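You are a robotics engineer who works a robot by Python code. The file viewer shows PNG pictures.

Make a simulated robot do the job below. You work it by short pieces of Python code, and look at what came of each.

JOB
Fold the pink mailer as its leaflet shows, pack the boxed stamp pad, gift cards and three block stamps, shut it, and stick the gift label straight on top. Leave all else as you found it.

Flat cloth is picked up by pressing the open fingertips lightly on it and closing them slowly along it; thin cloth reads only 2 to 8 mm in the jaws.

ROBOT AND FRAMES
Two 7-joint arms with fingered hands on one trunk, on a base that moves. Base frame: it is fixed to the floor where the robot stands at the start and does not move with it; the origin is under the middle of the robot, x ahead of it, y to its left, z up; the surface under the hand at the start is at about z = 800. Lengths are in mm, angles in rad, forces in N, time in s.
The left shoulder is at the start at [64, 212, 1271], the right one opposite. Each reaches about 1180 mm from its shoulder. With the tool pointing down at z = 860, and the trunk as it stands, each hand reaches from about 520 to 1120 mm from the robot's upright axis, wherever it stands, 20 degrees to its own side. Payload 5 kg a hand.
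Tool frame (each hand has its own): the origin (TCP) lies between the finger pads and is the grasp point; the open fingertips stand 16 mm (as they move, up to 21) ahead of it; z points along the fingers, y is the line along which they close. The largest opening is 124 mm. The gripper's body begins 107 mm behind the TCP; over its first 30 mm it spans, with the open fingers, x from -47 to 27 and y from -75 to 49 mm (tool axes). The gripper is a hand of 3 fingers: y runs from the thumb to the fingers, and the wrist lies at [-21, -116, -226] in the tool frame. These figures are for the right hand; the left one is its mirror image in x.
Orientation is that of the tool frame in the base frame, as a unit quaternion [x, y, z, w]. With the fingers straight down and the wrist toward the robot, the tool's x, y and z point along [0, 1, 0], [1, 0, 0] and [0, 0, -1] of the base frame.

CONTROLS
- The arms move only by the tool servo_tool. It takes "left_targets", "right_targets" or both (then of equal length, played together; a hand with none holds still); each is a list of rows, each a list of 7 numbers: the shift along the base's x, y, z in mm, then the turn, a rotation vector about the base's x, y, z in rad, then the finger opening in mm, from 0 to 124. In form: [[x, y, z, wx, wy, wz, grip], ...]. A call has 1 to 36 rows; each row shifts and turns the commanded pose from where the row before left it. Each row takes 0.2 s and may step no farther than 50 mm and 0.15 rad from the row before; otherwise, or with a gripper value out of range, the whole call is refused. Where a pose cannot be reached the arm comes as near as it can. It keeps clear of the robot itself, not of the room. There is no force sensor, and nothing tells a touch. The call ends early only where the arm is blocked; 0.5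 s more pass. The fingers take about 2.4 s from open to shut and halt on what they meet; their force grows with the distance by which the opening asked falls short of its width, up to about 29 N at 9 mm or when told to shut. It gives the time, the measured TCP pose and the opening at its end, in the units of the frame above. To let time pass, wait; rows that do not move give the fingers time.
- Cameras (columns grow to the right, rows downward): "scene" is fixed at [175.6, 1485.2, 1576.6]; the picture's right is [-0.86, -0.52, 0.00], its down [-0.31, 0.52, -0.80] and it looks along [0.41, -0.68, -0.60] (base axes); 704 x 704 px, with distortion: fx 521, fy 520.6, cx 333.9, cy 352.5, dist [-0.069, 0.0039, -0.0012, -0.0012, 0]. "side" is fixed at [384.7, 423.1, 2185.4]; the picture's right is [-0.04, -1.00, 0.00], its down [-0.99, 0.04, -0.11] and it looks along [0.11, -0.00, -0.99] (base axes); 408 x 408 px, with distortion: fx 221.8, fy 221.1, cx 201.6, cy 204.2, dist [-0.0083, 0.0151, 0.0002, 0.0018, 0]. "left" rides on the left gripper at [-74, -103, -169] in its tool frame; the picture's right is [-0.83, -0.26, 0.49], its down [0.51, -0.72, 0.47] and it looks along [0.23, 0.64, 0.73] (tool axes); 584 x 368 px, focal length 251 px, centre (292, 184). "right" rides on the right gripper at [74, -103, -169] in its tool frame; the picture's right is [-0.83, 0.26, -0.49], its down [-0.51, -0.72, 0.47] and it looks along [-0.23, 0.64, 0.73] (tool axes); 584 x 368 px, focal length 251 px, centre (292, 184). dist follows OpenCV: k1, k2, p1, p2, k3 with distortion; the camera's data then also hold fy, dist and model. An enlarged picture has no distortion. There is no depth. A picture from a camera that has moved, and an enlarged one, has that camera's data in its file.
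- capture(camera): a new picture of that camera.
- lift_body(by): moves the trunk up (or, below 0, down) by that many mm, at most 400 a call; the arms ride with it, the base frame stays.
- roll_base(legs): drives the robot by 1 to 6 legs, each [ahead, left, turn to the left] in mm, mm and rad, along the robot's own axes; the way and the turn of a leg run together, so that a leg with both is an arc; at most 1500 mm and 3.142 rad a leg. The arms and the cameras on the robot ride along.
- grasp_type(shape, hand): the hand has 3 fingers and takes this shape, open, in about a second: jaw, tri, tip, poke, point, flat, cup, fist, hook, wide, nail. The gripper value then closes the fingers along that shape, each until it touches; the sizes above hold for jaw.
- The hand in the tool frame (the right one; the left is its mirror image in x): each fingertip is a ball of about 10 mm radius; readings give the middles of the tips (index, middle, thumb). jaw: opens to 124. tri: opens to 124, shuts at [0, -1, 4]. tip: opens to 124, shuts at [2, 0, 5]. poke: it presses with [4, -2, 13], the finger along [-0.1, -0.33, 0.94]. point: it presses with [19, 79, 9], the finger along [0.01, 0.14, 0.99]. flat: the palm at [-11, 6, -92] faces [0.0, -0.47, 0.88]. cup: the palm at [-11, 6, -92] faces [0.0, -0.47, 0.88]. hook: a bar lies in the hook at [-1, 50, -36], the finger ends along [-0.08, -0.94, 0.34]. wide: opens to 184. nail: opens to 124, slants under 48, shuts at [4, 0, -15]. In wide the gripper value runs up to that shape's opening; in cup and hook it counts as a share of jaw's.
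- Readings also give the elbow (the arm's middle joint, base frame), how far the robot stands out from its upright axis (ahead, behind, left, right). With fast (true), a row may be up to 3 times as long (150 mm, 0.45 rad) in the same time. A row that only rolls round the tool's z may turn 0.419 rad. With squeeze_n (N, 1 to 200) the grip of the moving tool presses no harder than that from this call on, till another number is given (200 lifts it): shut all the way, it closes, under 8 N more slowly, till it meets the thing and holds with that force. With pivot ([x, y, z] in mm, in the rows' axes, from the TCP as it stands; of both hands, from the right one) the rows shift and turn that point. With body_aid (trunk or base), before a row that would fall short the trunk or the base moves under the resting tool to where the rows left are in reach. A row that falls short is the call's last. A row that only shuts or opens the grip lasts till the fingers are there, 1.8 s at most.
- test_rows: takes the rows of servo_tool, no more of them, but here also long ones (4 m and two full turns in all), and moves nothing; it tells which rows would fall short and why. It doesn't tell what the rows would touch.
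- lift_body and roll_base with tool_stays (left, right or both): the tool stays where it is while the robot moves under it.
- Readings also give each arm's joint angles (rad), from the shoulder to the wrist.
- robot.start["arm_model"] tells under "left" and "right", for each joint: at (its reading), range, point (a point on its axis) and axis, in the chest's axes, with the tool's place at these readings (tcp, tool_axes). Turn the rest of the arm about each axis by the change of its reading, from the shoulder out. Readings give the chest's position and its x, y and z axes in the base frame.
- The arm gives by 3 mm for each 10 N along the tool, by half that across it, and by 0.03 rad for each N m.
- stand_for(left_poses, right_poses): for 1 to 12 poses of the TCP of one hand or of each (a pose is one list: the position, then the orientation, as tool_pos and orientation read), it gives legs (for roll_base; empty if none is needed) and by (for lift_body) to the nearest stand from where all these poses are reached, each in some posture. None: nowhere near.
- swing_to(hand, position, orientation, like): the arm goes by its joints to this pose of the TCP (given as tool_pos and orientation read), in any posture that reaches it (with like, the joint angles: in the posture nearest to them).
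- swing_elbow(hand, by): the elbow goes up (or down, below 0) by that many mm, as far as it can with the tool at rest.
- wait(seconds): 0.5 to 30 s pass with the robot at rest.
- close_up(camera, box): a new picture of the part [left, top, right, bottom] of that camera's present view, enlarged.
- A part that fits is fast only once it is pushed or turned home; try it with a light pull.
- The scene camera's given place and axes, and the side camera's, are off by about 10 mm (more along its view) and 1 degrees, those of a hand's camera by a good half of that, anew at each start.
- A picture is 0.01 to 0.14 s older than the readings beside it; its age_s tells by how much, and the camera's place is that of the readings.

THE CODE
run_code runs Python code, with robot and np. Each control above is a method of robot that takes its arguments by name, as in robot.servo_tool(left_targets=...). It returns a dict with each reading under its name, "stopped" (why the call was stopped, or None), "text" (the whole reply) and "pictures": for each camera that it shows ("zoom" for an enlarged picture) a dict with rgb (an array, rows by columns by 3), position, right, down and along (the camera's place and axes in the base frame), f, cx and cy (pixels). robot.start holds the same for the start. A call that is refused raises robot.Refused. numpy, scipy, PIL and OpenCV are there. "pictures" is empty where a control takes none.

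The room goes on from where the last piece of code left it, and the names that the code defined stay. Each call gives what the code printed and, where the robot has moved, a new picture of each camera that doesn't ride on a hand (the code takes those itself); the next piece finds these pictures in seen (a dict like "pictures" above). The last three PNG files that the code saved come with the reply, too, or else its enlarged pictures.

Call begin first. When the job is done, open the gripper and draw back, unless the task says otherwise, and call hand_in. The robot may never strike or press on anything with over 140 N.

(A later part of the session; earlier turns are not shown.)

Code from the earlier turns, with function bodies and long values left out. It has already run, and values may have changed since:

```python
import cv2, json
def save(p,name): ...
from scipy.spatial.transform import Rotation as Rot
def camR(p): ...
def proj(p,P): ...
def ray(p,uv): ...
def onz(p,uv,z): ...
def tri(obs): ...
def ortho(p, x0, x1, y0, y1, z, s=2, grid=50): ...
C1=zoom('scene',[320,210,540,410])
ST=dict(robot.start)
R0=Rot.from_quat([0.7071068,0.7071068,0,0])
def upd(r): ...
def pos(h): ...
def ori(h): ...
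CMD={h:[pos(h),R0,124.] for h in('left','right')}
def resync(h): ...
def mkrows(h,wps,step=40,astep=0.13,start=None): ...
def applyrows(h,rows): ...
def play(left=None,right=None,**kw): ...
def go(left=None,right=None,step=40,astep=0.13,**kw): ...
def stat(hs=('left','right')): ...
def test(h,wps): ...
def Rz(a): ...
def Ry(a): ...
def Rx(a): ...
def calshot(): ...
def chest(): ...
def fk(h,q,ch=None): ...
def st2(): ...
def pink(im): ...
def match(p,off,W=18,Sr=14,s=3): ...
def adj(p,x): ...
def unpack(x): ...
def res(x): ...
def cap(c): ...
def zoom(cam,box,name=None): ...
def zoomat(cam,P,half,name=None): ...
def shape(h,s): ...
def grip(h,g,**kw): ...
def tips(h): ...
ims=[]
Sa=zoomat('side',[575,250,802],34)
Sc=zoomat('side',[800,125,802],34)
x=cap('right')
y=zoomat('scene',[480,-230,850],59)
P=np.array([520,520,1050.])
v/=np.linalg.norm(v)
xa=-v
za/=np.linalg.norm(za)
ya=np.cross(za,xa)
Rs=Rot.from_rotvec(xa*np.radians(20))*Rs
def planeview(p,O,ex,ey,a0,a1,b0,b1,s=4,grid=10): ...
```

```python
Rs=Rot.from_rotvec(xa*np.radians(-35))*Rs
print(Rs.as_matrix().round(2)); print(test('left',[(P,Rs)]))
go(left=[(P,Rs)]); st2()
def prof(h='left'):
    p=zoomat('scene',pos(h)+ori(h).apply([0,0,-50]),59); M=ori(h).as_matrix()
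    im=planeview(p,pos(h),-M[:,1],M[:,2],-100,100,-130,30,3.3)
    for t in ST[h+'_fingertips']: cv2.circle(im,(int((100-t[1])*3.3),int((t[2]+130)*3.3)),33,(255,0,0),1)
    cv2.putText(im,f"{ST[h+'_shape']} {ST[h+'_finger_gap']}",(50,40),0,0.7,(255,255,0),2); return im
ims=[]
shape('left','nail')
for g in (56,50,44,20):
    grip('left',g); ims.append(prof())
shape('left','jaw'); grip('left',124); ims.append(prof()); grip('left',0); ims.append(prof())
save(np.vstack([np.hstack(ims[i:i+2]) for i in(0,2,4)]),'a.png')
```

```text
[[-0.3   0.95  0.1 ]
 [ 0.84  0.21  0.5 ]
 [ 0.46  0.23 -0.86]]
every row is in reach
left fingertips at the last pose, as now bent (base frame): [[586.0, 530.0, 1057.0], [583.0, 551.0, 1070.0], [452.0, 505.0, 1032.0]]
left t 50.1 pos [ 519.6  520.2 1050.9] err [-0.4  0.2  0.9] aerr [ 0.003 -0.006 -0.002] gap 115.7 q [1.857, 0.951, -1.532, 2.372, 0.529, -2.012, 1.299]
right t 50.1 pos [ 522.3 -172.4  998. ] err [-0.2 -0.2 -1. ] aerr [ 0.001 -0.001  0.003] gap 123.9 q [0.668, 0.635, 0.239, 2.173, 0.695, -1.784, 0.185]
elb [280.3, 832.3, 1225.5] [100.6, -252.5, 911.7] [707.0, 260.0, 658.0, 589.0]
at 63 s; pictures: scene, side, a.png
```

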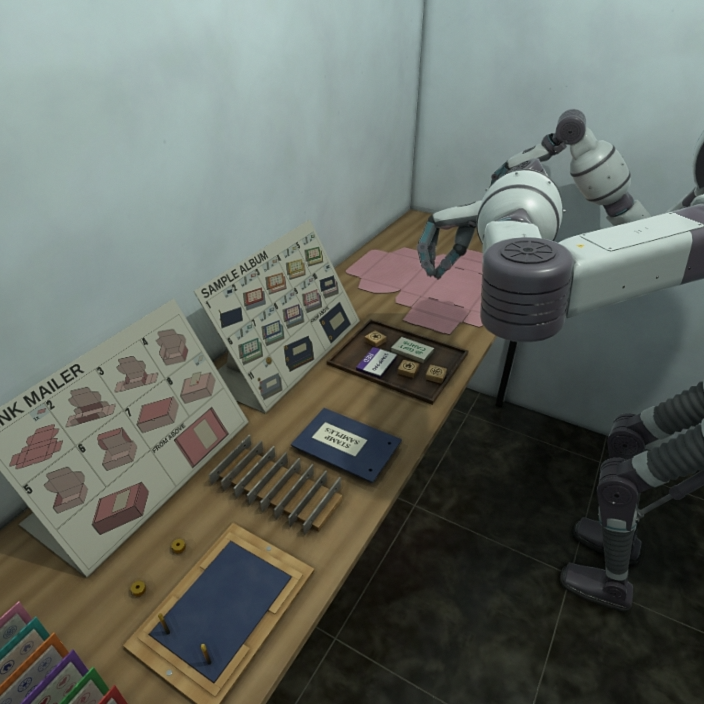

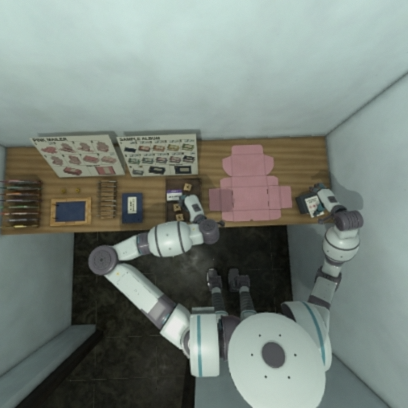

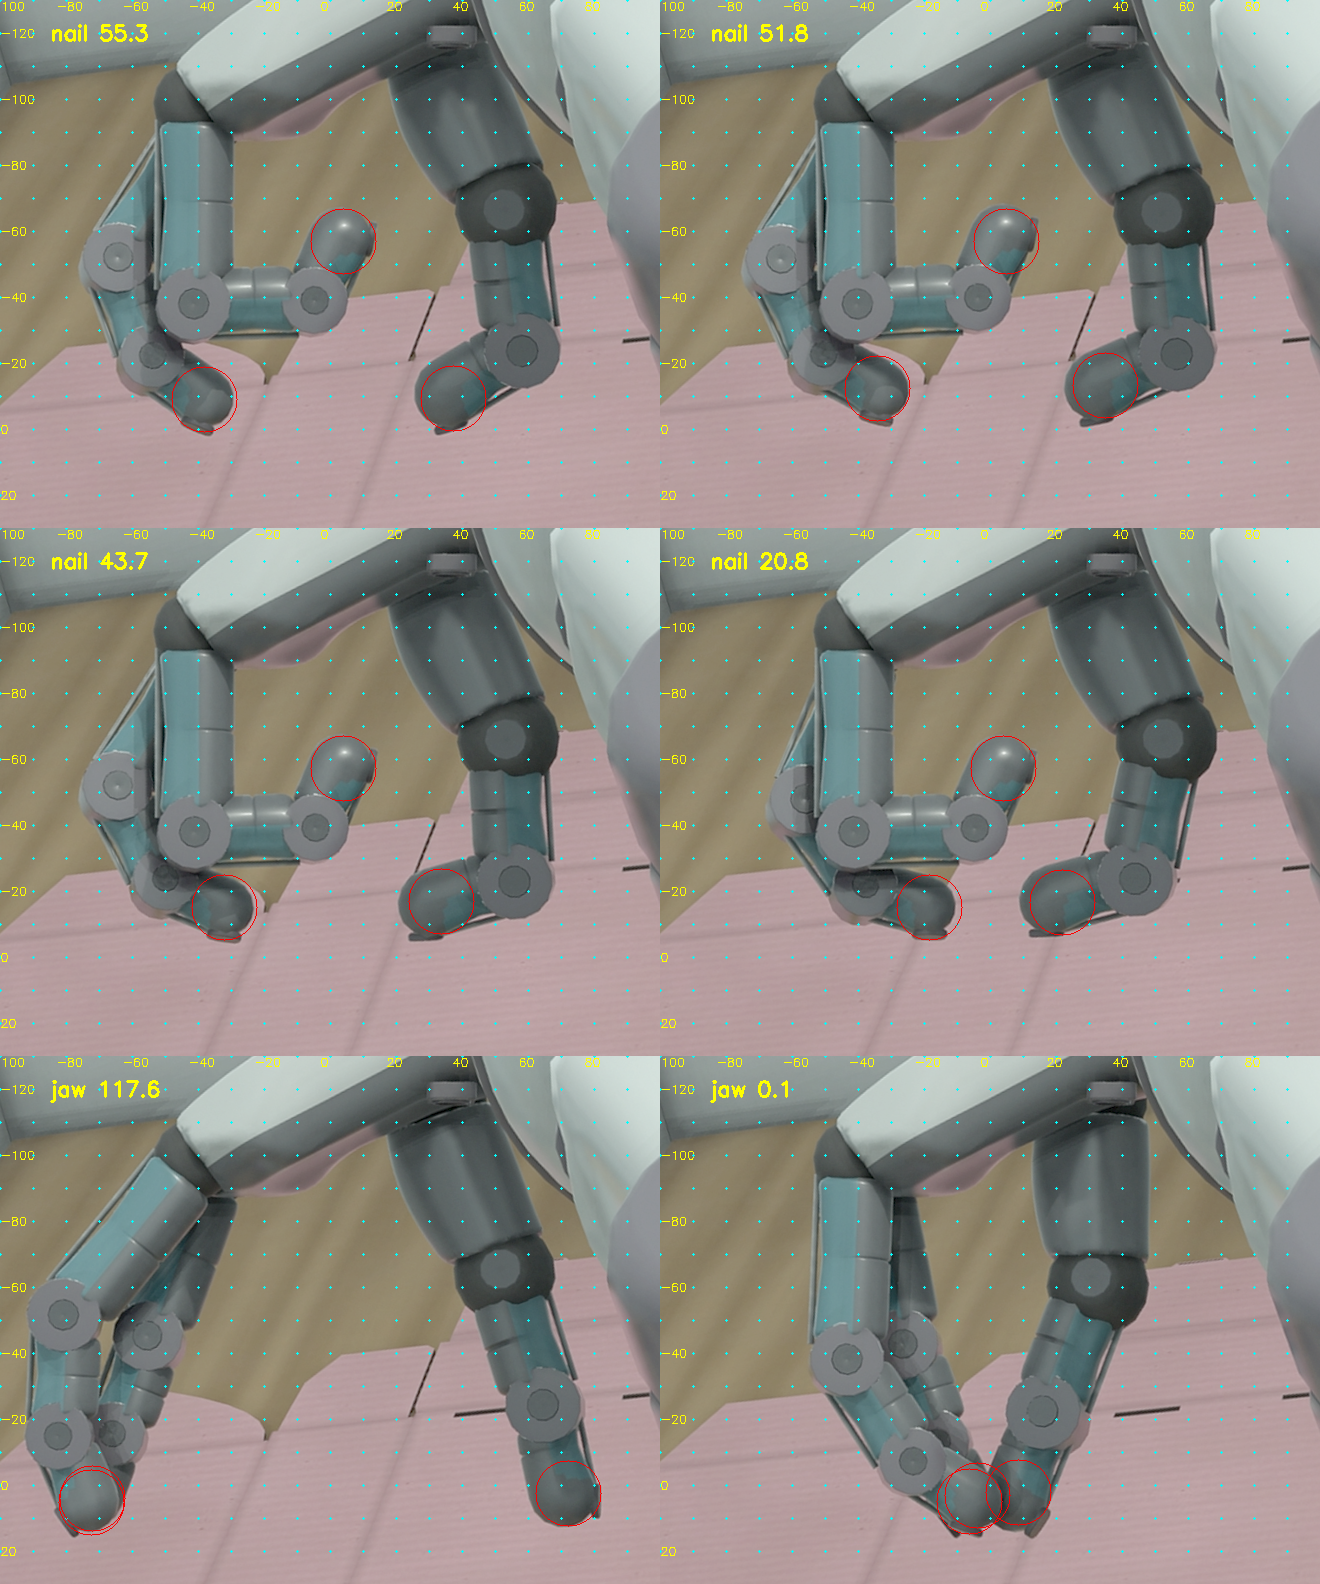

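```python
go(left=[([480,430,960],R0,0)],right=[([600,60,900],R0,0)]); st2()
def probe(h,z0,z1,dz=1.5):
    p=CMD[h][0].copy()
    go(**{h:[([p[0],p[1],z0],)]},step=20)
    for z in np.arange(z0,z1-0.01,-dz):
        go(**{h:[([p[0],p[1],z],)]})
        print(round(z,1),np.round(pos(h)-CMD[h][0],1),np.round(tips(h)[:,2],1),ST[h+'_fingertips'])
probe('right',824,814)
zoomat('scene',[600,60,830],59,'a.png')
```

```text
left t 64.9 pos [480.  429.5 961.9] err [-0.  -0.5  1.9] aerr [ 0.003 -0.003  0.003] gap 0.1 q [1.672, 1.084, -1.447, 2.407, 0.717, -1.422, 1.363]
right t 64.9 pos [599.8  59.5 899. ] err [-0.2 -0.5 -1. ] aerr [0.001 0.001 0.003] gap 71.0 q [0.791, 0.37, -0.264, 2.075, 0.271, -1.691, 0.401]
elb [221.7, 867.8, 1194.7] [167.0, -127.0, 864.1] [774.0, 260.0, 695.0, 459.0]
824.0 [-1.2  1.2  0. ] [817.6 819.2 820.3] [[7.5, 6.5, 6.4], [-16.2, 7.3, 4.8], [0.5, -15.1, 3.7]]
822.5 [-1.7  0.7  0.5] [818.3 820.9 821. ] [[9.2, 5.5, 4.7], [-14.6, 0.7, 2.1], [0.2, -6.3, 2.0]]
821.0 [-0.2  1.3  0.5] [816.8 819.4 819.6] [[9.2, 5.5, 4.7], [-14.6, 0.7, 2.1], [-0.1, -4.4, 1.9]]
819.5 [ 0.5 -0.8  0.2] [815.  817.6 817.8] [[9.2, 5.5, 4.7], [-14.6, 0.7, 2.1], [-0.1, -4.4, 1.9]]
818.0 [-0.5 -0.   1.5] [814.8 817.4 817.6] [[9.2, 5.5, 4.7], [-14.6, 0.7, 2.1], [-0.1, -4.4, 1.9]]
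816.5 [-0.5 -0.   2.9] [814.7 817.3 817.5] [[9.2, 5.5, 4.7], [-14.6, 0.7, 2.1], [-0.1, -4.4, 1.9]]
815.0 [-0.5 -0.   4.4] [814.7 817.3 817.5] [[9.2, 5.5, 4.7], [-14.6, 0.7, 2.1], [-0.1, -4.4, 1.9]]
at 70 s; pictures: scene, side, a.png
```

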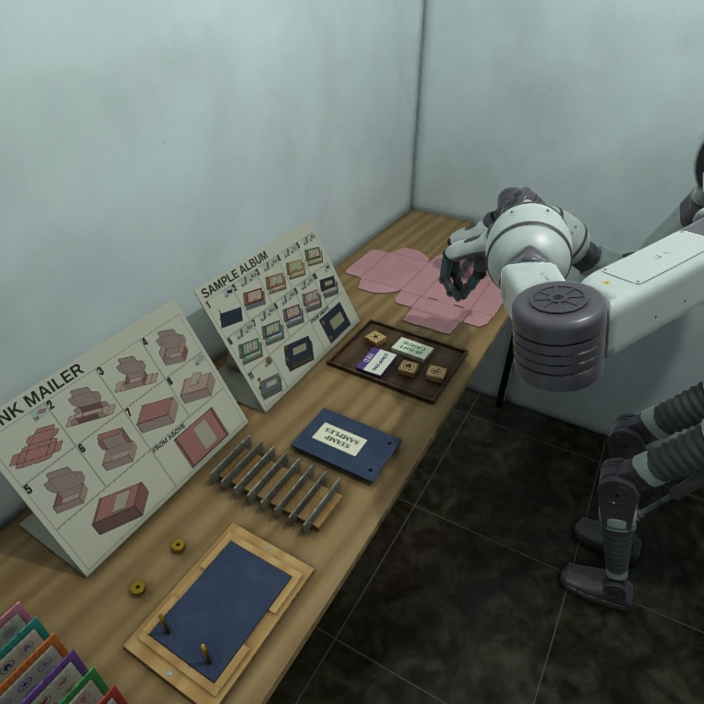

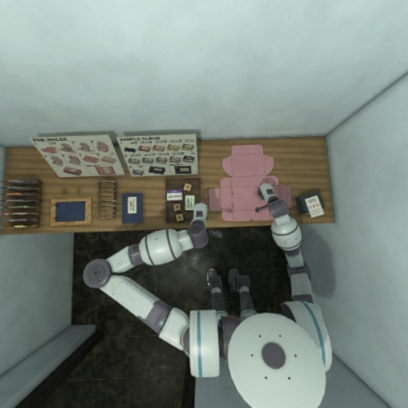

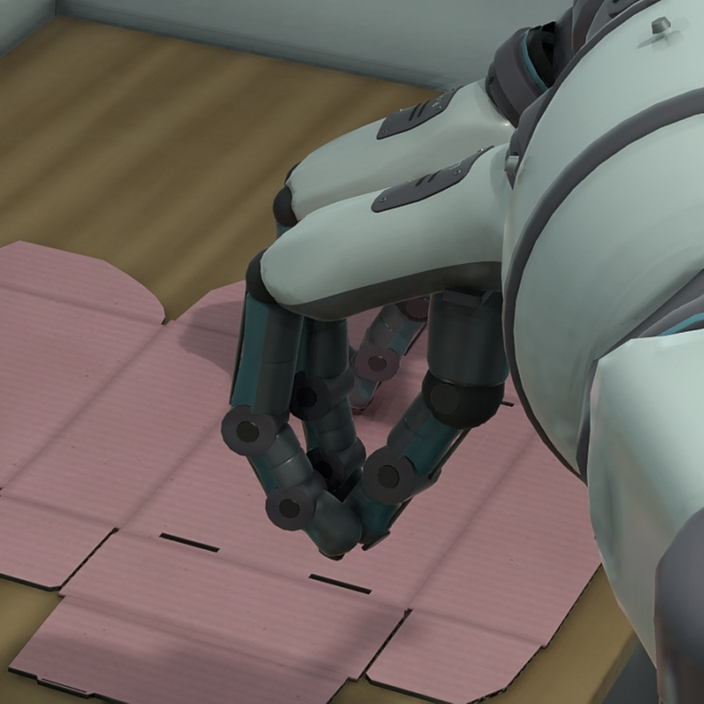

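```python
go(right=[([600,60,817],)])
shape('left','nail'); grip('left',55); print(ST['left_fingertips'],ST['left_finger_gap'])
def tcp_for(h,i,P,Rr,off=(0,0,0)): return np.array(P,float)-Rr.apply(np.array(ST[h+'_fingertips'][i])+off)
Rn=Ry(-8)*R0
Pn=tcp_for('left',2,[421,205,830],Rn); print(Pn)
print(test('left',[(Pn+[0,0,60],Rn),(Pn+[0,0,-20],Rn)]))
go(left=[(Pn+[0,0,60],Rn),(Pn,)]); st2()
for z in (820,817,815,813.5,812,810.5,809):
    go(left=[(tcp_for('left',2,[421,205,z],Rn),)]); e=pos('left')-CMD['left'][0]; print(z,np.round(e,1),np.round(tips('left')[2],1))
    if e[2]>2: break
a=cap('left'); b=zoomat('left',[435,205,803],50); save(np.vstack([a['rgb'],b['rgb']]),'a.png')
zoomat('scene',[440,205,820],59,'b.png')
```

```text
[[-2.7, 37.5, -8.5], [12.7, -4.1, -56.8], [-0.8, -37.7, -10.0]] 55.6
[459.7248372  205.8        825.34414522]
every row is in reach
left fingertips at the last pose, as now bent (base frame): [[496.0, 204.0, 820.0], [448.0, 219.0, 862.0], [421.0, 205.0, 811.0]]
left t 75.1 pos [459.8 204.4 826.4] err [ 0.1 -1.4  1.1] aerr [ 0.     0.001 -0.001] gap 54.9 q [1.491, 0.515, -1.672, 2.217, 0.232, -1.674, 1.684]
right t 75.1 pos [599.7  59.8 819.4] err [-0.3 -0.2  2.4] aerr [ 0.003 -0.003  0.003] gap 0.0 q [0.686, 0.368, -0.281, 2.002, 0.222, -1.517, 0.398]
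elb [351.1, 666.4, 1056.5] [122.5, -126.1, 842.9] [746.0, 260.0, 492.0, 458.0]
820 [-0.2 -0.1  1.3] [420.8 205.1 821.3]
817 [ 0.6 -2.2  0.8] [421.6 202.9 817.8]
815 [-0.7 -1.5  1.5] [420.3 203.6 816.5]
813.5 [ 0.1 -0.6  1.5] [421.1 204.5 815. ]
812 [-0.2 -1.4  2.2] [420.8 203.7 814.2]
at 78 s; pictures: scene, side, a.png, b.png
```

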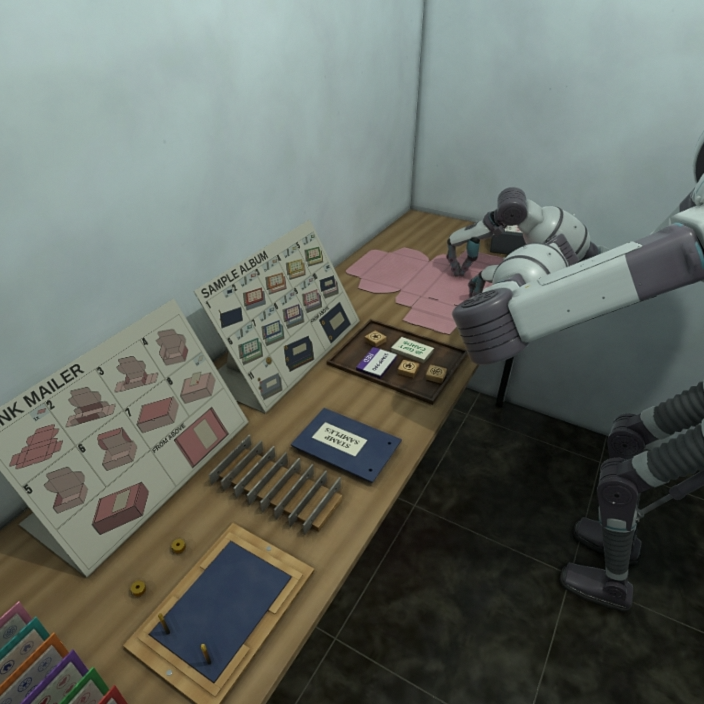

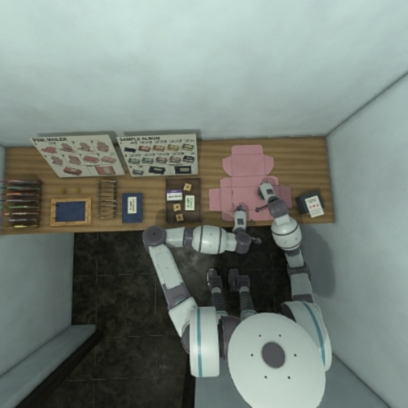

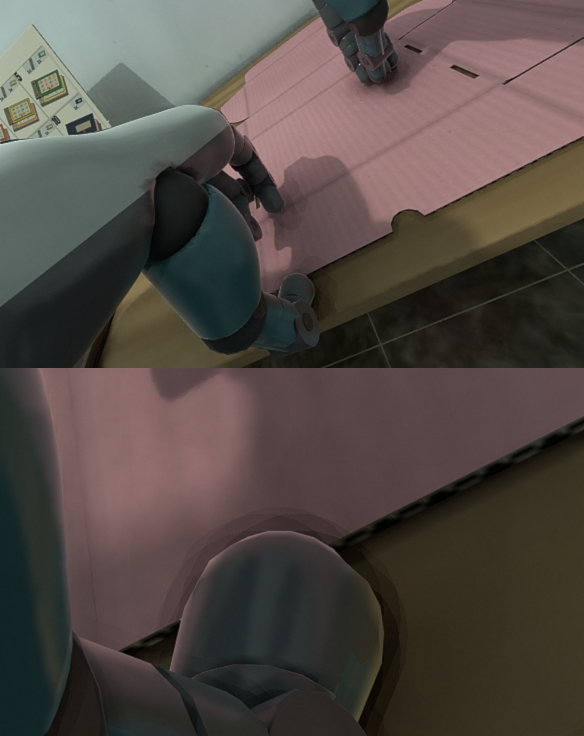

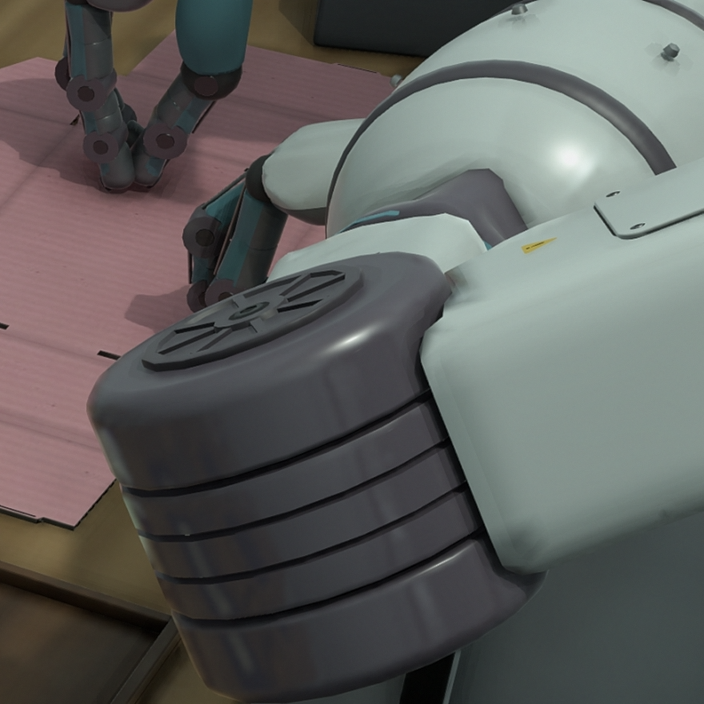

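```python
def rel(h,d,**kw): return go(**{h:[(CMD[h][0]+np.array(d,float),)]},**kw)
def rep(h,i=2): print(np.round(CMD[h][0],1),'err',np.round(pos(h)-CMD[h][0],1),'tip',np.round(tips(h)[i],1),ST[h+'_fingertips'][i])
rel('left',[0,0,-1.5]); rep('left')
ims=[]
for k in range(4):
    rel('left',[3.5,0,0]); rep('left')
    ims.append(zoomat('left',[437,195,803],50)['rgb'])
save(np.vstack([np.hstack(ims[:2]),np.hstack(ims[2:])]),'a.png')
```

```text
[460.4 206.8 804.5] err [-0.1 -1.2  1.5] tip [420.9 203.9 812. ] [-1.8, -38.2, -11.4]
[463.9 206.8 804.5] err [-0.9 -0.1  2.8] tip [423.4 204.2 812.2] [-2.6, -38.6, -10.1]
[467.4 206.8 804.5] err [-1.1  0.6  1.9] tip [426.7 204.9 811.3] [-2.6, -38.6, -10.1]
[470.9 206.8 804.5] err [-1.4 -0.7  3.1] tip [429.6 205.6 812.4] [-0.7, -38.9, -10.0]
[474.4 206.8 804.5] err [-1.3 -1.9  2. ] tip [433.2 204.4 811.3] [-0.7, -38.9, -10.0]
at 81 s; pictures: scene, side, a.png
```

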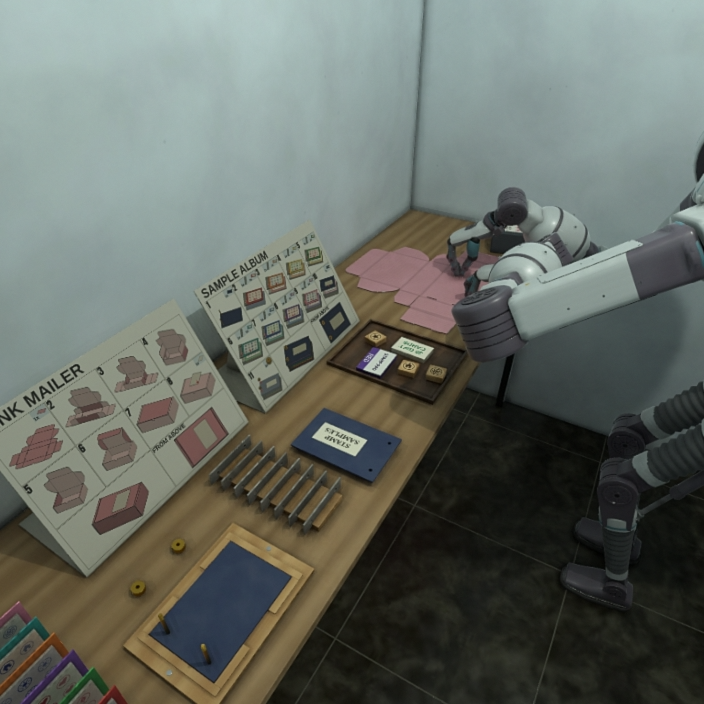

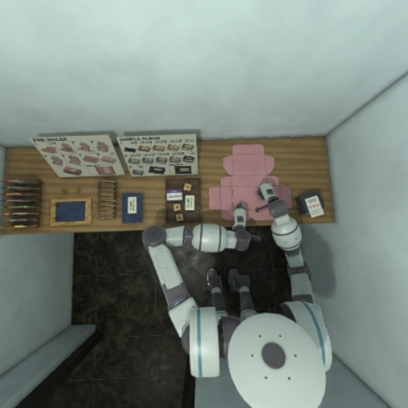

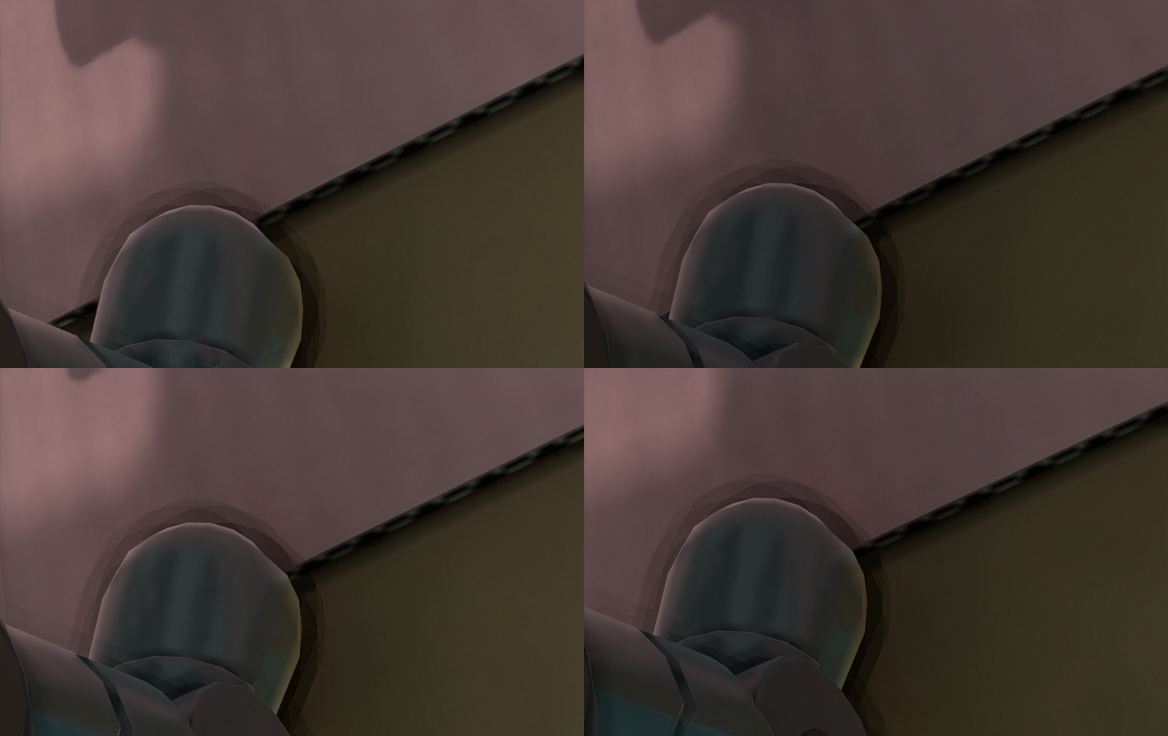

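```python
ims=[]
for d in ([0.5,0,5],[1,0,5]):
    rel('left',d); rep('left')
    ims.append(zoomat('left',[437,195,803],50)['rgb'])
ims.append(cap('left')['rgb']); ims.append(cap('right')['rgb'])
save(np.vstack([np.hstack(ims[:2]),np.hstack(ims[2:])]),'a.png')
save(ortho(zoomat('side',[660,125,802],50),400,950,-160,410,802.4,1.6),'b.png')
```

```text
[474.9 206.8 809.5] err [ 0.8 -0.8  1.1] tip [435.5 204.4 816.3] [-1.7, -39.1, -11.1]
[475.9 206.8 814.5] err [1.2 1.  0.9] tip [438.6 205.8 821.4] [-2.1, -37.3, -11.2]
at 82 s; pictures: scene, side, a.png, b.png
```

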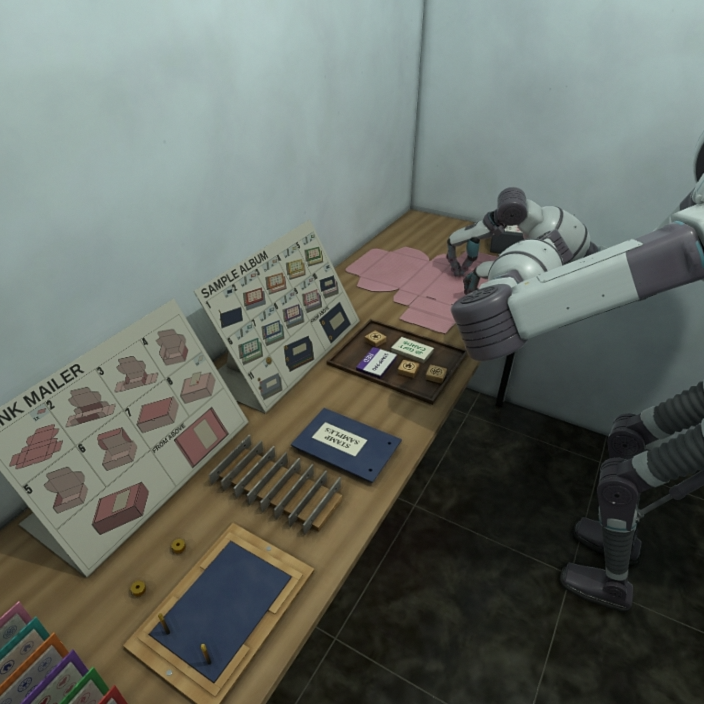

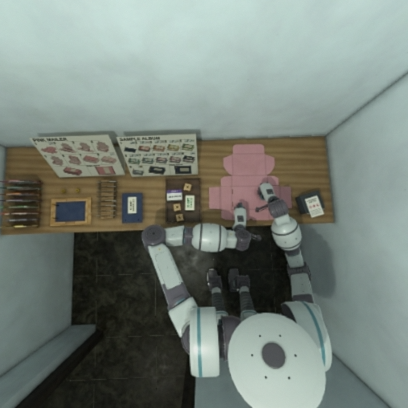

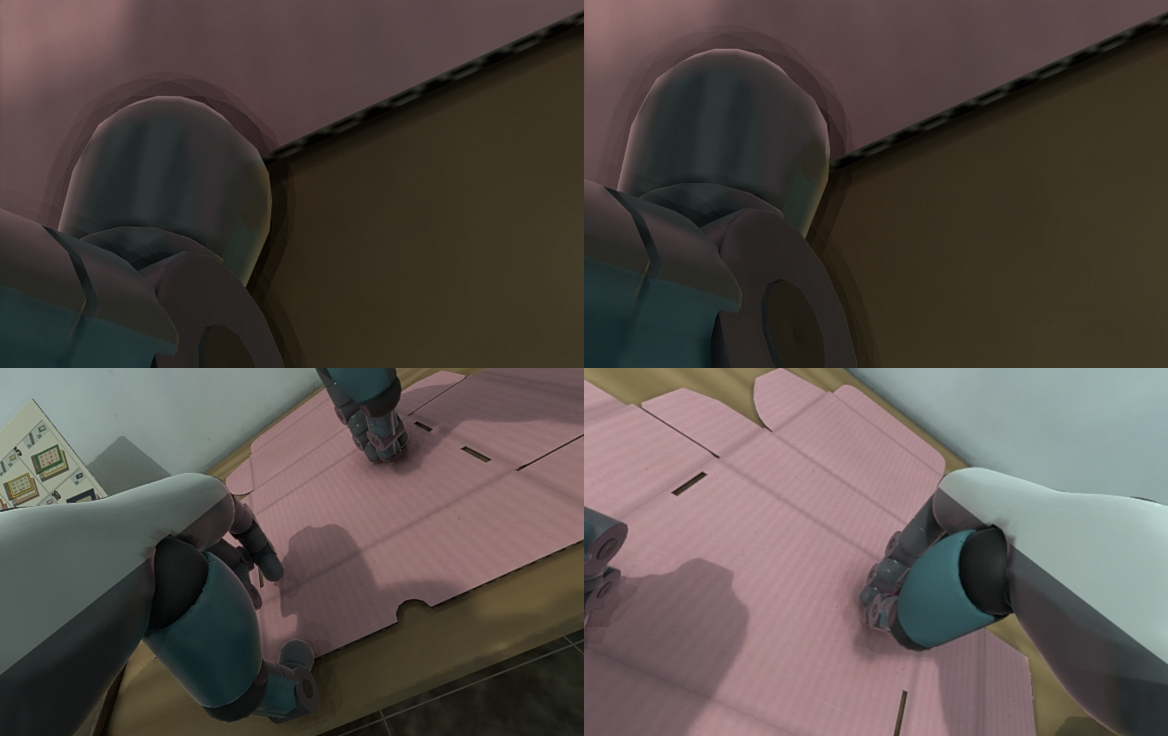

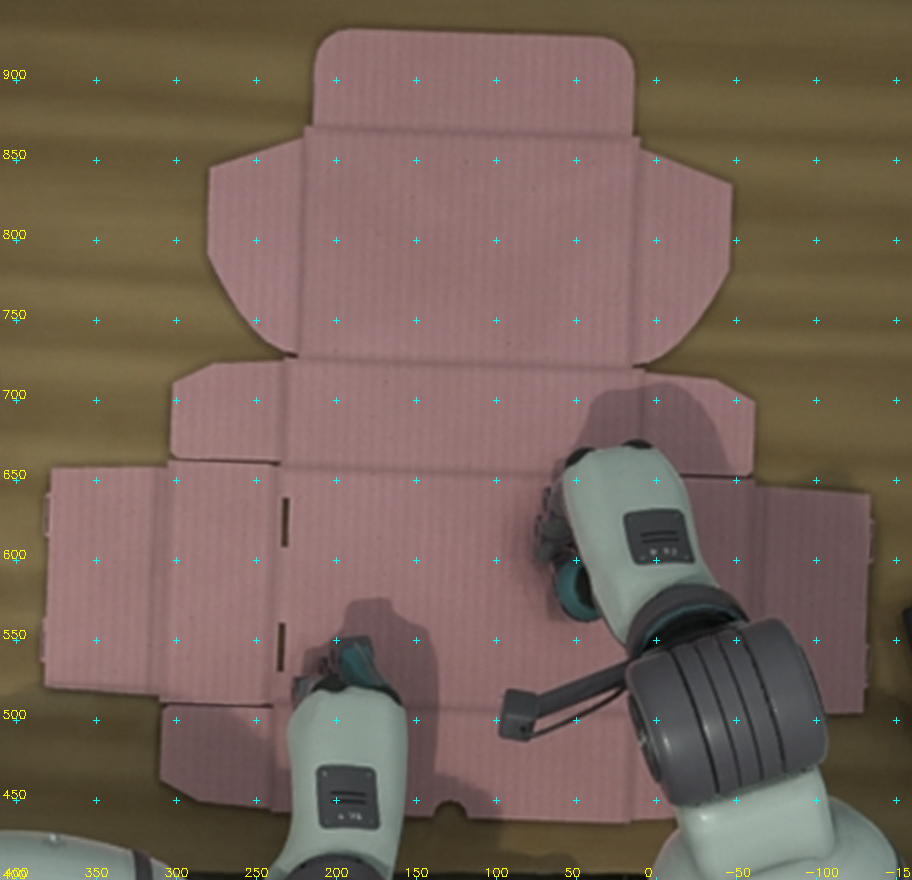

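```python
rel('left',[-10,0,15])
go(right=[([600,60,835],)]); grip('right',80); go(right=[([595,70,835],)])
probe('right',822,814.5,2.5)
grip('left',57); print(ST['left_fingertips'],ST['left_finger_gap'])
Rn=Ry(-6)*R0
go(left=[(tcp_for('left',2,[422,175,825],Rn),Rn),(tcp_for('left',2,[422,175,810.3],Rn),Rn)],step=10); rep('left')
ims=[]
for k in range(4):
    rel('left',[4,0,0]); rep('left')
    if k in(1,3): ims.append(zoomat('left',[437,165,803],50)['rgb'])
for d in ([1,0,5],[1,0,5]):
    rel('left',d); rep('left')
    ims.append(zoomat('left',[437,165,803],50)['rgb'])
save(np.vstack([np.hstack(ims[:2]),np.hstack(ims[2:])]),'a.png')
save(ortho(zoomat('side',[660,125,802],50),400,950,-160,410,802.4,1.6),'b.png')
```

```text
822.0 [ 0.   0.1 -0.1] [816.9 817.1 818.1] [[8.9, 49.2, 5.1], [-15.0, 50.2, 4.8], [0.4, -51.2, 3.7]]
819.5 [-1.   0.1  0.3] [814.8 815.  816. ] [[8.9, 49.2, 5.1], [-15.0, 50.2, 4.8], [0.4, -51.2, 3.7]]
817.0 [0.1 0.6 2.7] [814.8 815.7 815.9] [[8.9, 49.2, 5.1], [-15.4, 49.7, 4.1], [0.4, -51.2, 3.7]]
814.5 [0.2 0.7 5.4] [815.1 815.9 815.8] [[8.4, 49.8, 5.2], [-14.8, 49.2, 4.3], [0.4, -51.2, 3.7]]
[[-1.8, 38.5, -7.2], [12.7, -4.1, -56.8], [-1.8, -39.2, -8.8]] 55.8
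[461.9 176.8 805.6] err [-1.   0.2  2.1] tip [421.8 175.  812.8] [-2.1, -38.3, -9.2]
[465.9 176.8 805.6] err [-1.  -0.4  3.8] tip [424.5 175.7 813.7] [-0.8, -39.7, -8.5]
[469.9 176.8 805.6] err [-0.4 -0.3  2.6] tip [428.2 174.2 813. ] [-2.4, -40.6, -9.1]
[473.9 176.8 805.6] err [-1.5 -0.5  2.3] tip [431.1 174.  812.7] [-2.4, -40.6, -9.1]
[477.9 176.8 805.6] err [-2.2  1.   2.3] tip [434.4 175.5 812.9] [-2.4, -40.6, -9.1]
[478.9 176.8 810.6] err [-0.8  0.2 -0.7] tip [437.5 176.  814.6] [-1.1, -39.9, -9.0]
[479.9 176.8 815.6] err [-0.1  0.9  2. ] tip [441.3 176.4 823.8] [-1.4, -37.6, -10.3]
at 94 s; pictures: scene, side, a.png, b.png
```

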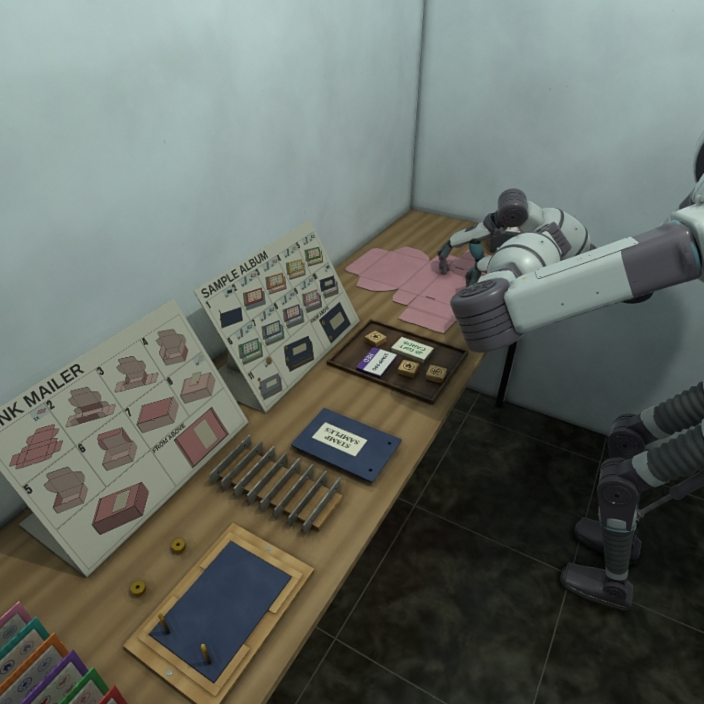

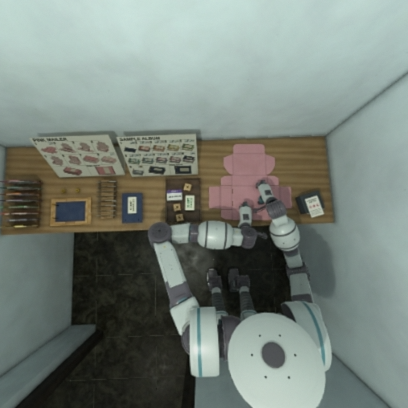

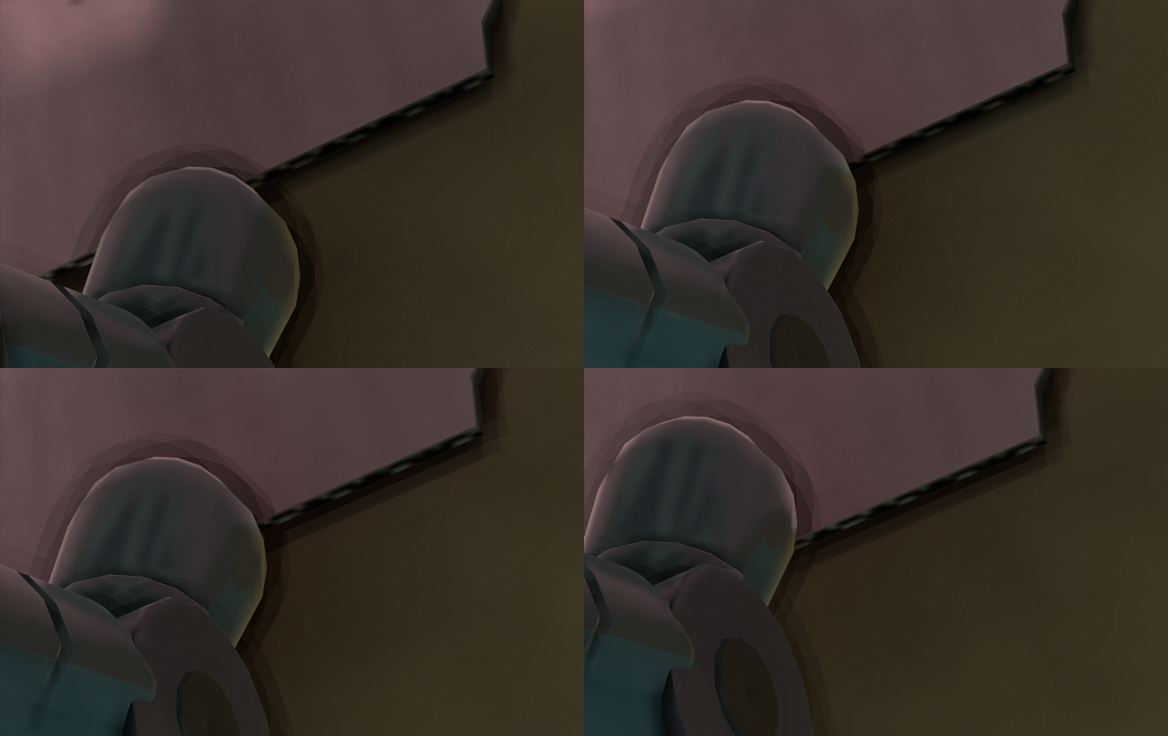

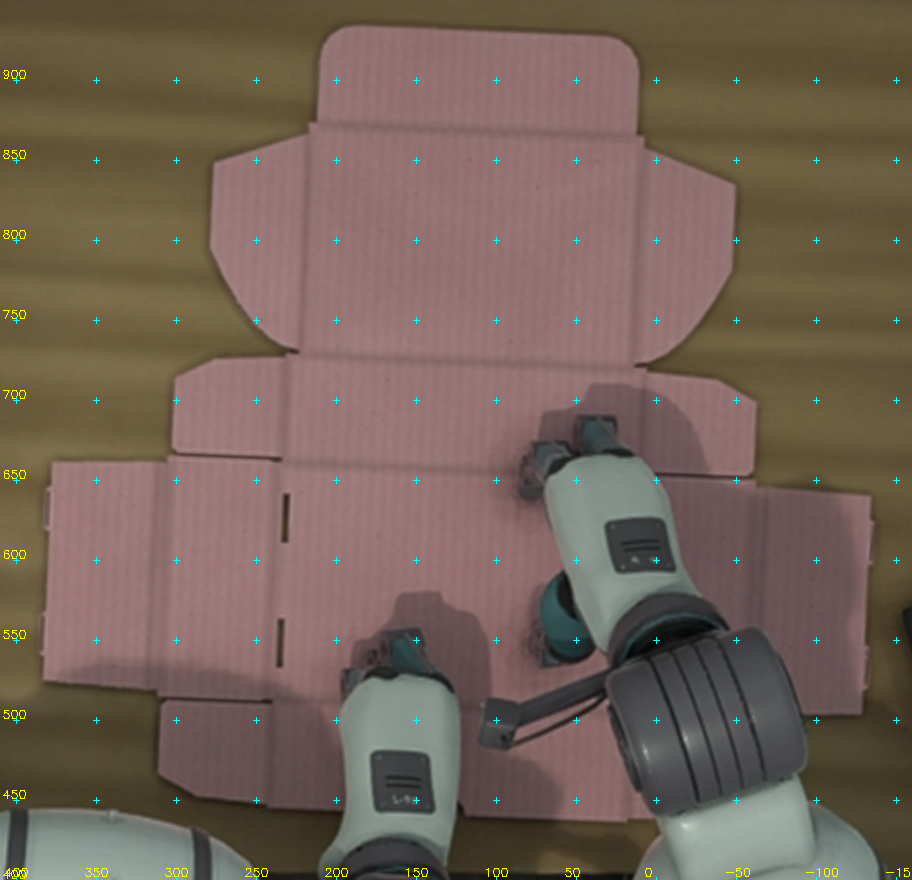

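```python
ims=[cap('left')['rgb']]
rel('left',[1.5,0,6]); rep('left')
ims.append(cap('left')['rgb'])
ims.append(zoomat('left',[445,135,813],80)['rgb'])
ims.append(cap('right')['rgb'])
save(np.vstack([np.hstack(ims[:2]),np.hstack(ims[2:])]),'a.png')
```

```text
[481.4 176.8 821.6] err [-0.5 -1.2  1.3] tip [440.8 175.4 827.9] [-0.3, -39.3, -9.3]
at 94 s; pictures: scene, side, a.png
```

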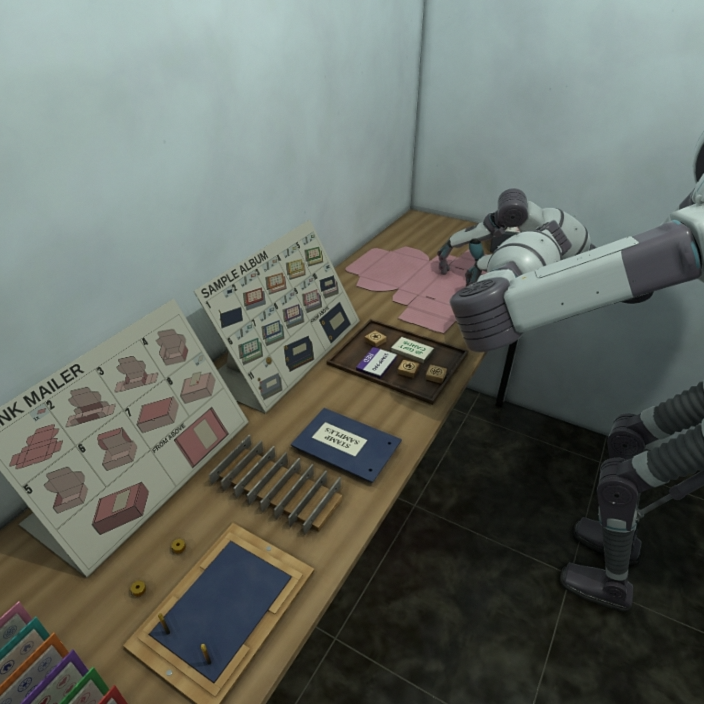

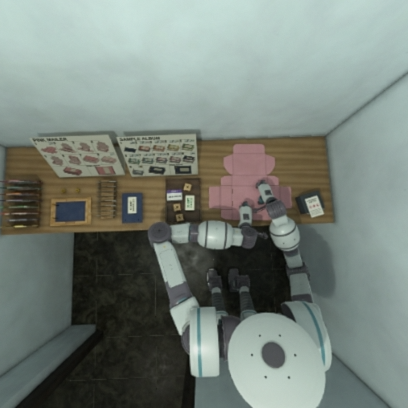

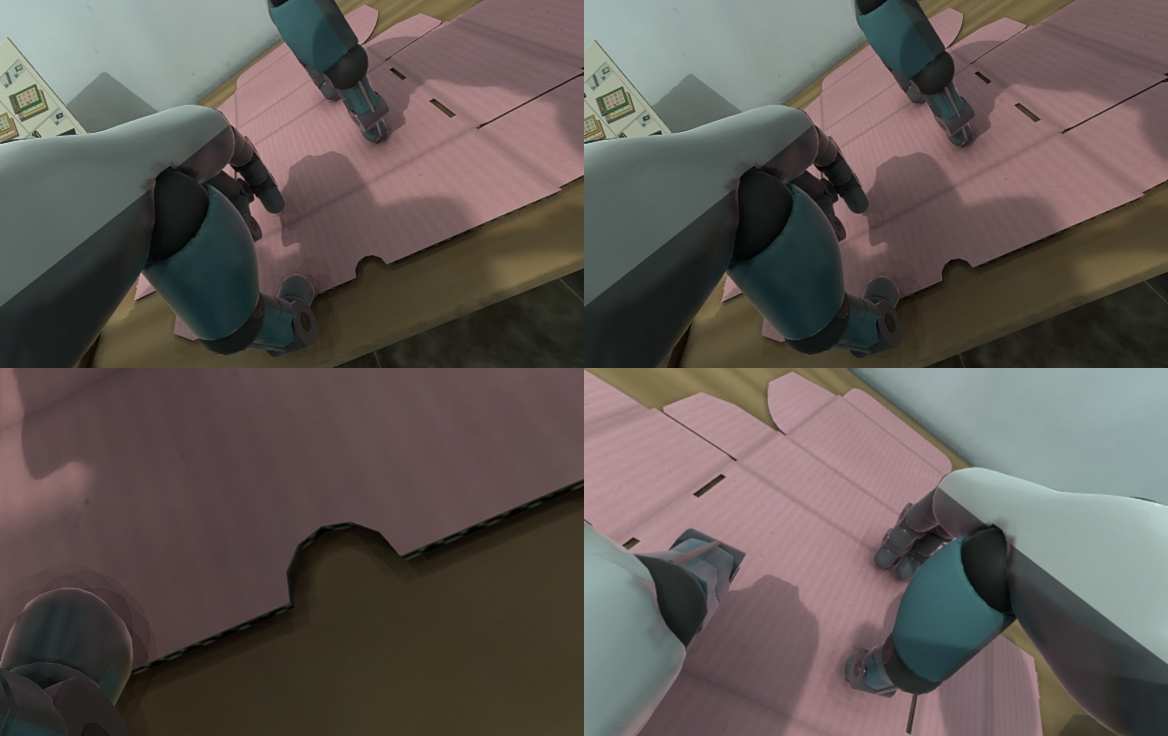

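```python
U=73.7;V=115.;HW=68.;ZB=802.4
PAN={}
def addp(n,par,hp,ax,poly): PAN[n]=dict(par=par,hp=np.array(list(hp)+[0.]),ax=np.array(list(ax)+[0.]),poly=np.c_[np.array(poly,float),np.zeros(len(poly))])
addp('base',None,(0,0),(1,0),[(-U,-V),(U,-V),(U,V),(-U,V)])
addp('F','base',(-U,0),(0,1),[(-U,-112.5),(-141.5,-112.5),(-141.5,-10.5),(-134,-7.5),(-131,0),(-134,7.5),(-141.5,10.5),(-141.5,112.5),(-U,112.5)])
addp('B','base',(U,0),(0,-1),[(U,-112.5),(141.7,-112.5),(141.7,112.5),(U,112.5)])
addp('lid','B',(141.7,0),(0,-1),[(141.7,-104.5),(286.3,-104.5),(286.3,104.5),(141.7,104.5)])
addp('T','lid',(286,0),(0,-1),[(286,-100),(326,-100),(337,-97),(345,-89),(348.5,-78),(348.5,78),(345,89),(337,97),(326,100),(286,100)])
for s,n in((1,'l'),(-1,'r')):
    m=lambda L:[(a,b*s) for a,b in L]
    addp('eF'+n,'F',(0,111.5*s),(s,0),m([(-76.7,111.5),(-76.7,178.5),(-80.5,182),(-123,182),(-136.5,156),(-139.5,111.5)]))
    addp('eB'+n,'B',(0,111.5*s),(s,0),m([(76.7,111.5),(76.7,178.5),(80.5,182),(124,182),(137,156),(140,111.5)]))
    addp('S'+n,'base',(0,V*s),(s,0),m([(-75.3,V),(-75.3,183.7),(75.3,183.7),(75.3,V)]))
    addp('M'+n,'S'+n,(0,183*s),(s,0),m([(-71,183),(-71,190.5),(71,190.5),(71,183)]))
    addp('I'+n,'M'+n,(0,190.5*s),(s,0),m([(-71,190.5),(-68,256),(-53,256),(-52,259.5),(-26,259.5),(-25,256),(25,256),(26,259.5),(52,259.5),(53,256),(68,256),(71,190.5)]))
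    addp('D'+n,'lid',(0,103.5*s),(s,0),m([(144,103.5),(146,114),(152,125),(167,141),(185,152),(206,163),(259.5,163),(280,103.5)]))
BX=dict(x=577.,y=124.,yaw=0.,z=ZB,pitch=0.,roll=0.,**{n:0. for n in PAN if n!='base'})
def pT(n,b=None):
    b=b or BX; p=PAN[n]
    if p['par'] is None: return (Rz(b['yaw'])*Ry(b['pitch'])*Rx(b['roll'])).as_matrix(),np.array([b['x'],b['y'],b['z']])
    Rp,tp=pT(p['par'],b); Rm=Rot.from_rotvec(p['ax']*np.radians(b[n])).as_matrix()
    return Rp@Rm,Rp@(p['hp']-Rm@p['hp'])+tp
def W(n,P,b=None):
    Rm,t=pT(n,b); return np.array(P,float)@Rm.T+t
def toB(P,n='base'):
    Rm,t=pT(n); return (np.array(P,float)-t)@Rm
SLOTS=[np.array([(a*23.5,106.4*s,0),(a*54,106.4*s,0),(a*54,111*s,0),(a*23.5,111*s,0)]) for a in(1,-1) for s in(1,-1)]
def dense(poly,d=4):
    o=[]
    for a,b in zip(poly,np.roll(poly,-1,0)):
        n=max(1,int(np.linalg.norm(b-a)/d)); o+= [a+(b-a)*(i+.5)/n for i in range(n)]
    return np.array(o)
def over(p,names=None,b=None,sc=1,gam=0.75,d=4):
    im=(255*(p['rgb']/255.)**gam).astype(np.uint8)
    if sc!=1: im=cv2.resize(im,None,fx=sc,fy=sc,interpolation=cv2.INTER_CUBIC)
    im=np.ascontiguousarray(im)
    L=[(n,PAN[n]['poly']) for n in (names if names is not None else PAN)]+([('base',s) for s in SLOTS] if names is None or 'base' in names else [])
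    for n,poly in L:
        P=W(n,dense(poly,d),b); P=P[(P-p['position'])@p['along']>20]
        if not len(P): continue
        col=(0,255,0) if n[0] in'eD' else (255,255,0) if n[0] in 'SI' else (0,255,255)
        for u,v in proj(p,P)*sc:
            if 0<=u<im.shape[1] and 0<=v<im.shape[0]: im[int(v):int(v)+1+(sc>1.4),int(u):int(u)+1+(sc>1.4)]=col
    return im
from scipy.ndimage import map_coordinates
from scipy.optimize import minimize
def edgemap(p,sig):
    key='e%g'%sig
    if key not in p:
        im=np.log(p['rgb'].astype(np.float32)+12); im=cv2.GaussianBlur(im,(0,0),sig)
        p[key]=(np.stack([cv2.Sobel(im,cv2.CV_32F,1,0),cv2.Sobel(im,cv2.CV_32F,0,1)])*sig)
    return p[key]
def free_edges(n):
    poly=PAN[n]['poly']; A=[];Bv=[]
    hs=[(PAN[k]['hp'],PAN[k]['ax']) for k in PAN if (k==n and n!='base') or PAN[k]['par']==n]
    polys=[poly]+(SLOTS if n=='base' else [])
    for pl in polys:
      for a,b in zip(pl,np.roll(pl,-1,0)):
        if pl is poly and any(np.linalg.norm(np.cross(a-hp,ax))<1.6 and np.linalg.norm(np.cross(b-hp,ax))<1.6 for hp,ax in hs): continue
        k=max(1,int(np.linalg.norm(b-a)/3))
        for i in range(k): A.append(a+(b-a)*(i+.5)/k); Bv.append((b-a)/np.linalg.norm(b-a))
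    return np.array(A).reshape(-1,3),np.array(Bv).reshape(-1,3)
FE={n:free_edges(n) for n in PAN}
def score(ps,names,b,sig):
    s=0
    P=np.vstack([W(n,FE[n][0],b) for n in names]); Q=np.vstack([W(n,FE[n][0]+FE[n][1],b) for n in names])
    for p in ps:
        ok=(P-p['position'])@p['along']>20
        a=proj(p,P[ok]); t=proj(p,Q[ok])-a; t/=np.linalg.norm(t,axis=1)[:,None]+1e-9
        E=edgemap(p,sig); g=0
        for c in range(3):
            gx=map_coordinates(E[0,...,c],[a[:,1]-.5,a[:,0]-.5],order=1); gy=map_coordinates(E[1,...,c],[a[:,1]-.5,a[:,0]-.5],order=1)
            g=g+(gx*t[:,1]-gy*t[:,0])**2
        s+=np.tanh(np.sqrt(g)/1.2).sum()
    return s/len(P)
def fit(ps,keys,names,sigs=(4,2,1.2),stp=2.):
    for sig in sigs:
        x0=np.array([BX[k] for k in keys])
        f=lambda x:-score(ps,names,{**BX,**dict(zip(keys,x))},sig)
        r=minimize(f,x0,method='Nelder-Mead',options=dict(initial_simplex=np.vstack([x0,x0+stp*sig/3*np.eye(len(keys))]),xatol=.05,fatol=1e-4))
        BX.update(zip(keys,r.x))
    print({k:round(BX[k],1) for k in keys},'score',round(-r.fun,3))
def scan(ps,key,names,lo,hi,sig=1.5,st=1.):
    A=np.arange(lo,hi+.01,st); S=np.array([score(ps,names,{**BX,key:a},sig) for a in A]); BX[key]=float(A[S.argmax()])
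    pk=[i for i in range(1,len(A)-1) if S[i]>S[i-1] and S[i]>=S[i+1]]; pk.sort(key=lambda i:-S[i]); print(key,BX[key],[(float(A[i]),round(float(S[i]),2)) for i in pk[:3]])
sp=zoomat('side',[660,125,802],50); lp=cap('left'); rp=cap('right')
BX.update(x=582,y=125,yaw=-2.5)
fit([sp],['x','y','yaw'],['base','lid','T','Dl','Dr','Il','Ir','eBl','eBr'],sigs=(2,1))
scan([lp],'F',['F'],0,40)
save(np.hstack([over(sp,sc=1.8)[:734],over(lp,sc=2)[:734]]),'a.png')
```

```text
{'x': np.float64(583.2), 'y': np.float64(124.2), 'yaw': np.float64(-2.4)} score 0.846
F 1.0 [(1.0, 0.79), (38.0, 0.15), (18.0, 0.14)]
at 94 s; pictures: a.png
```

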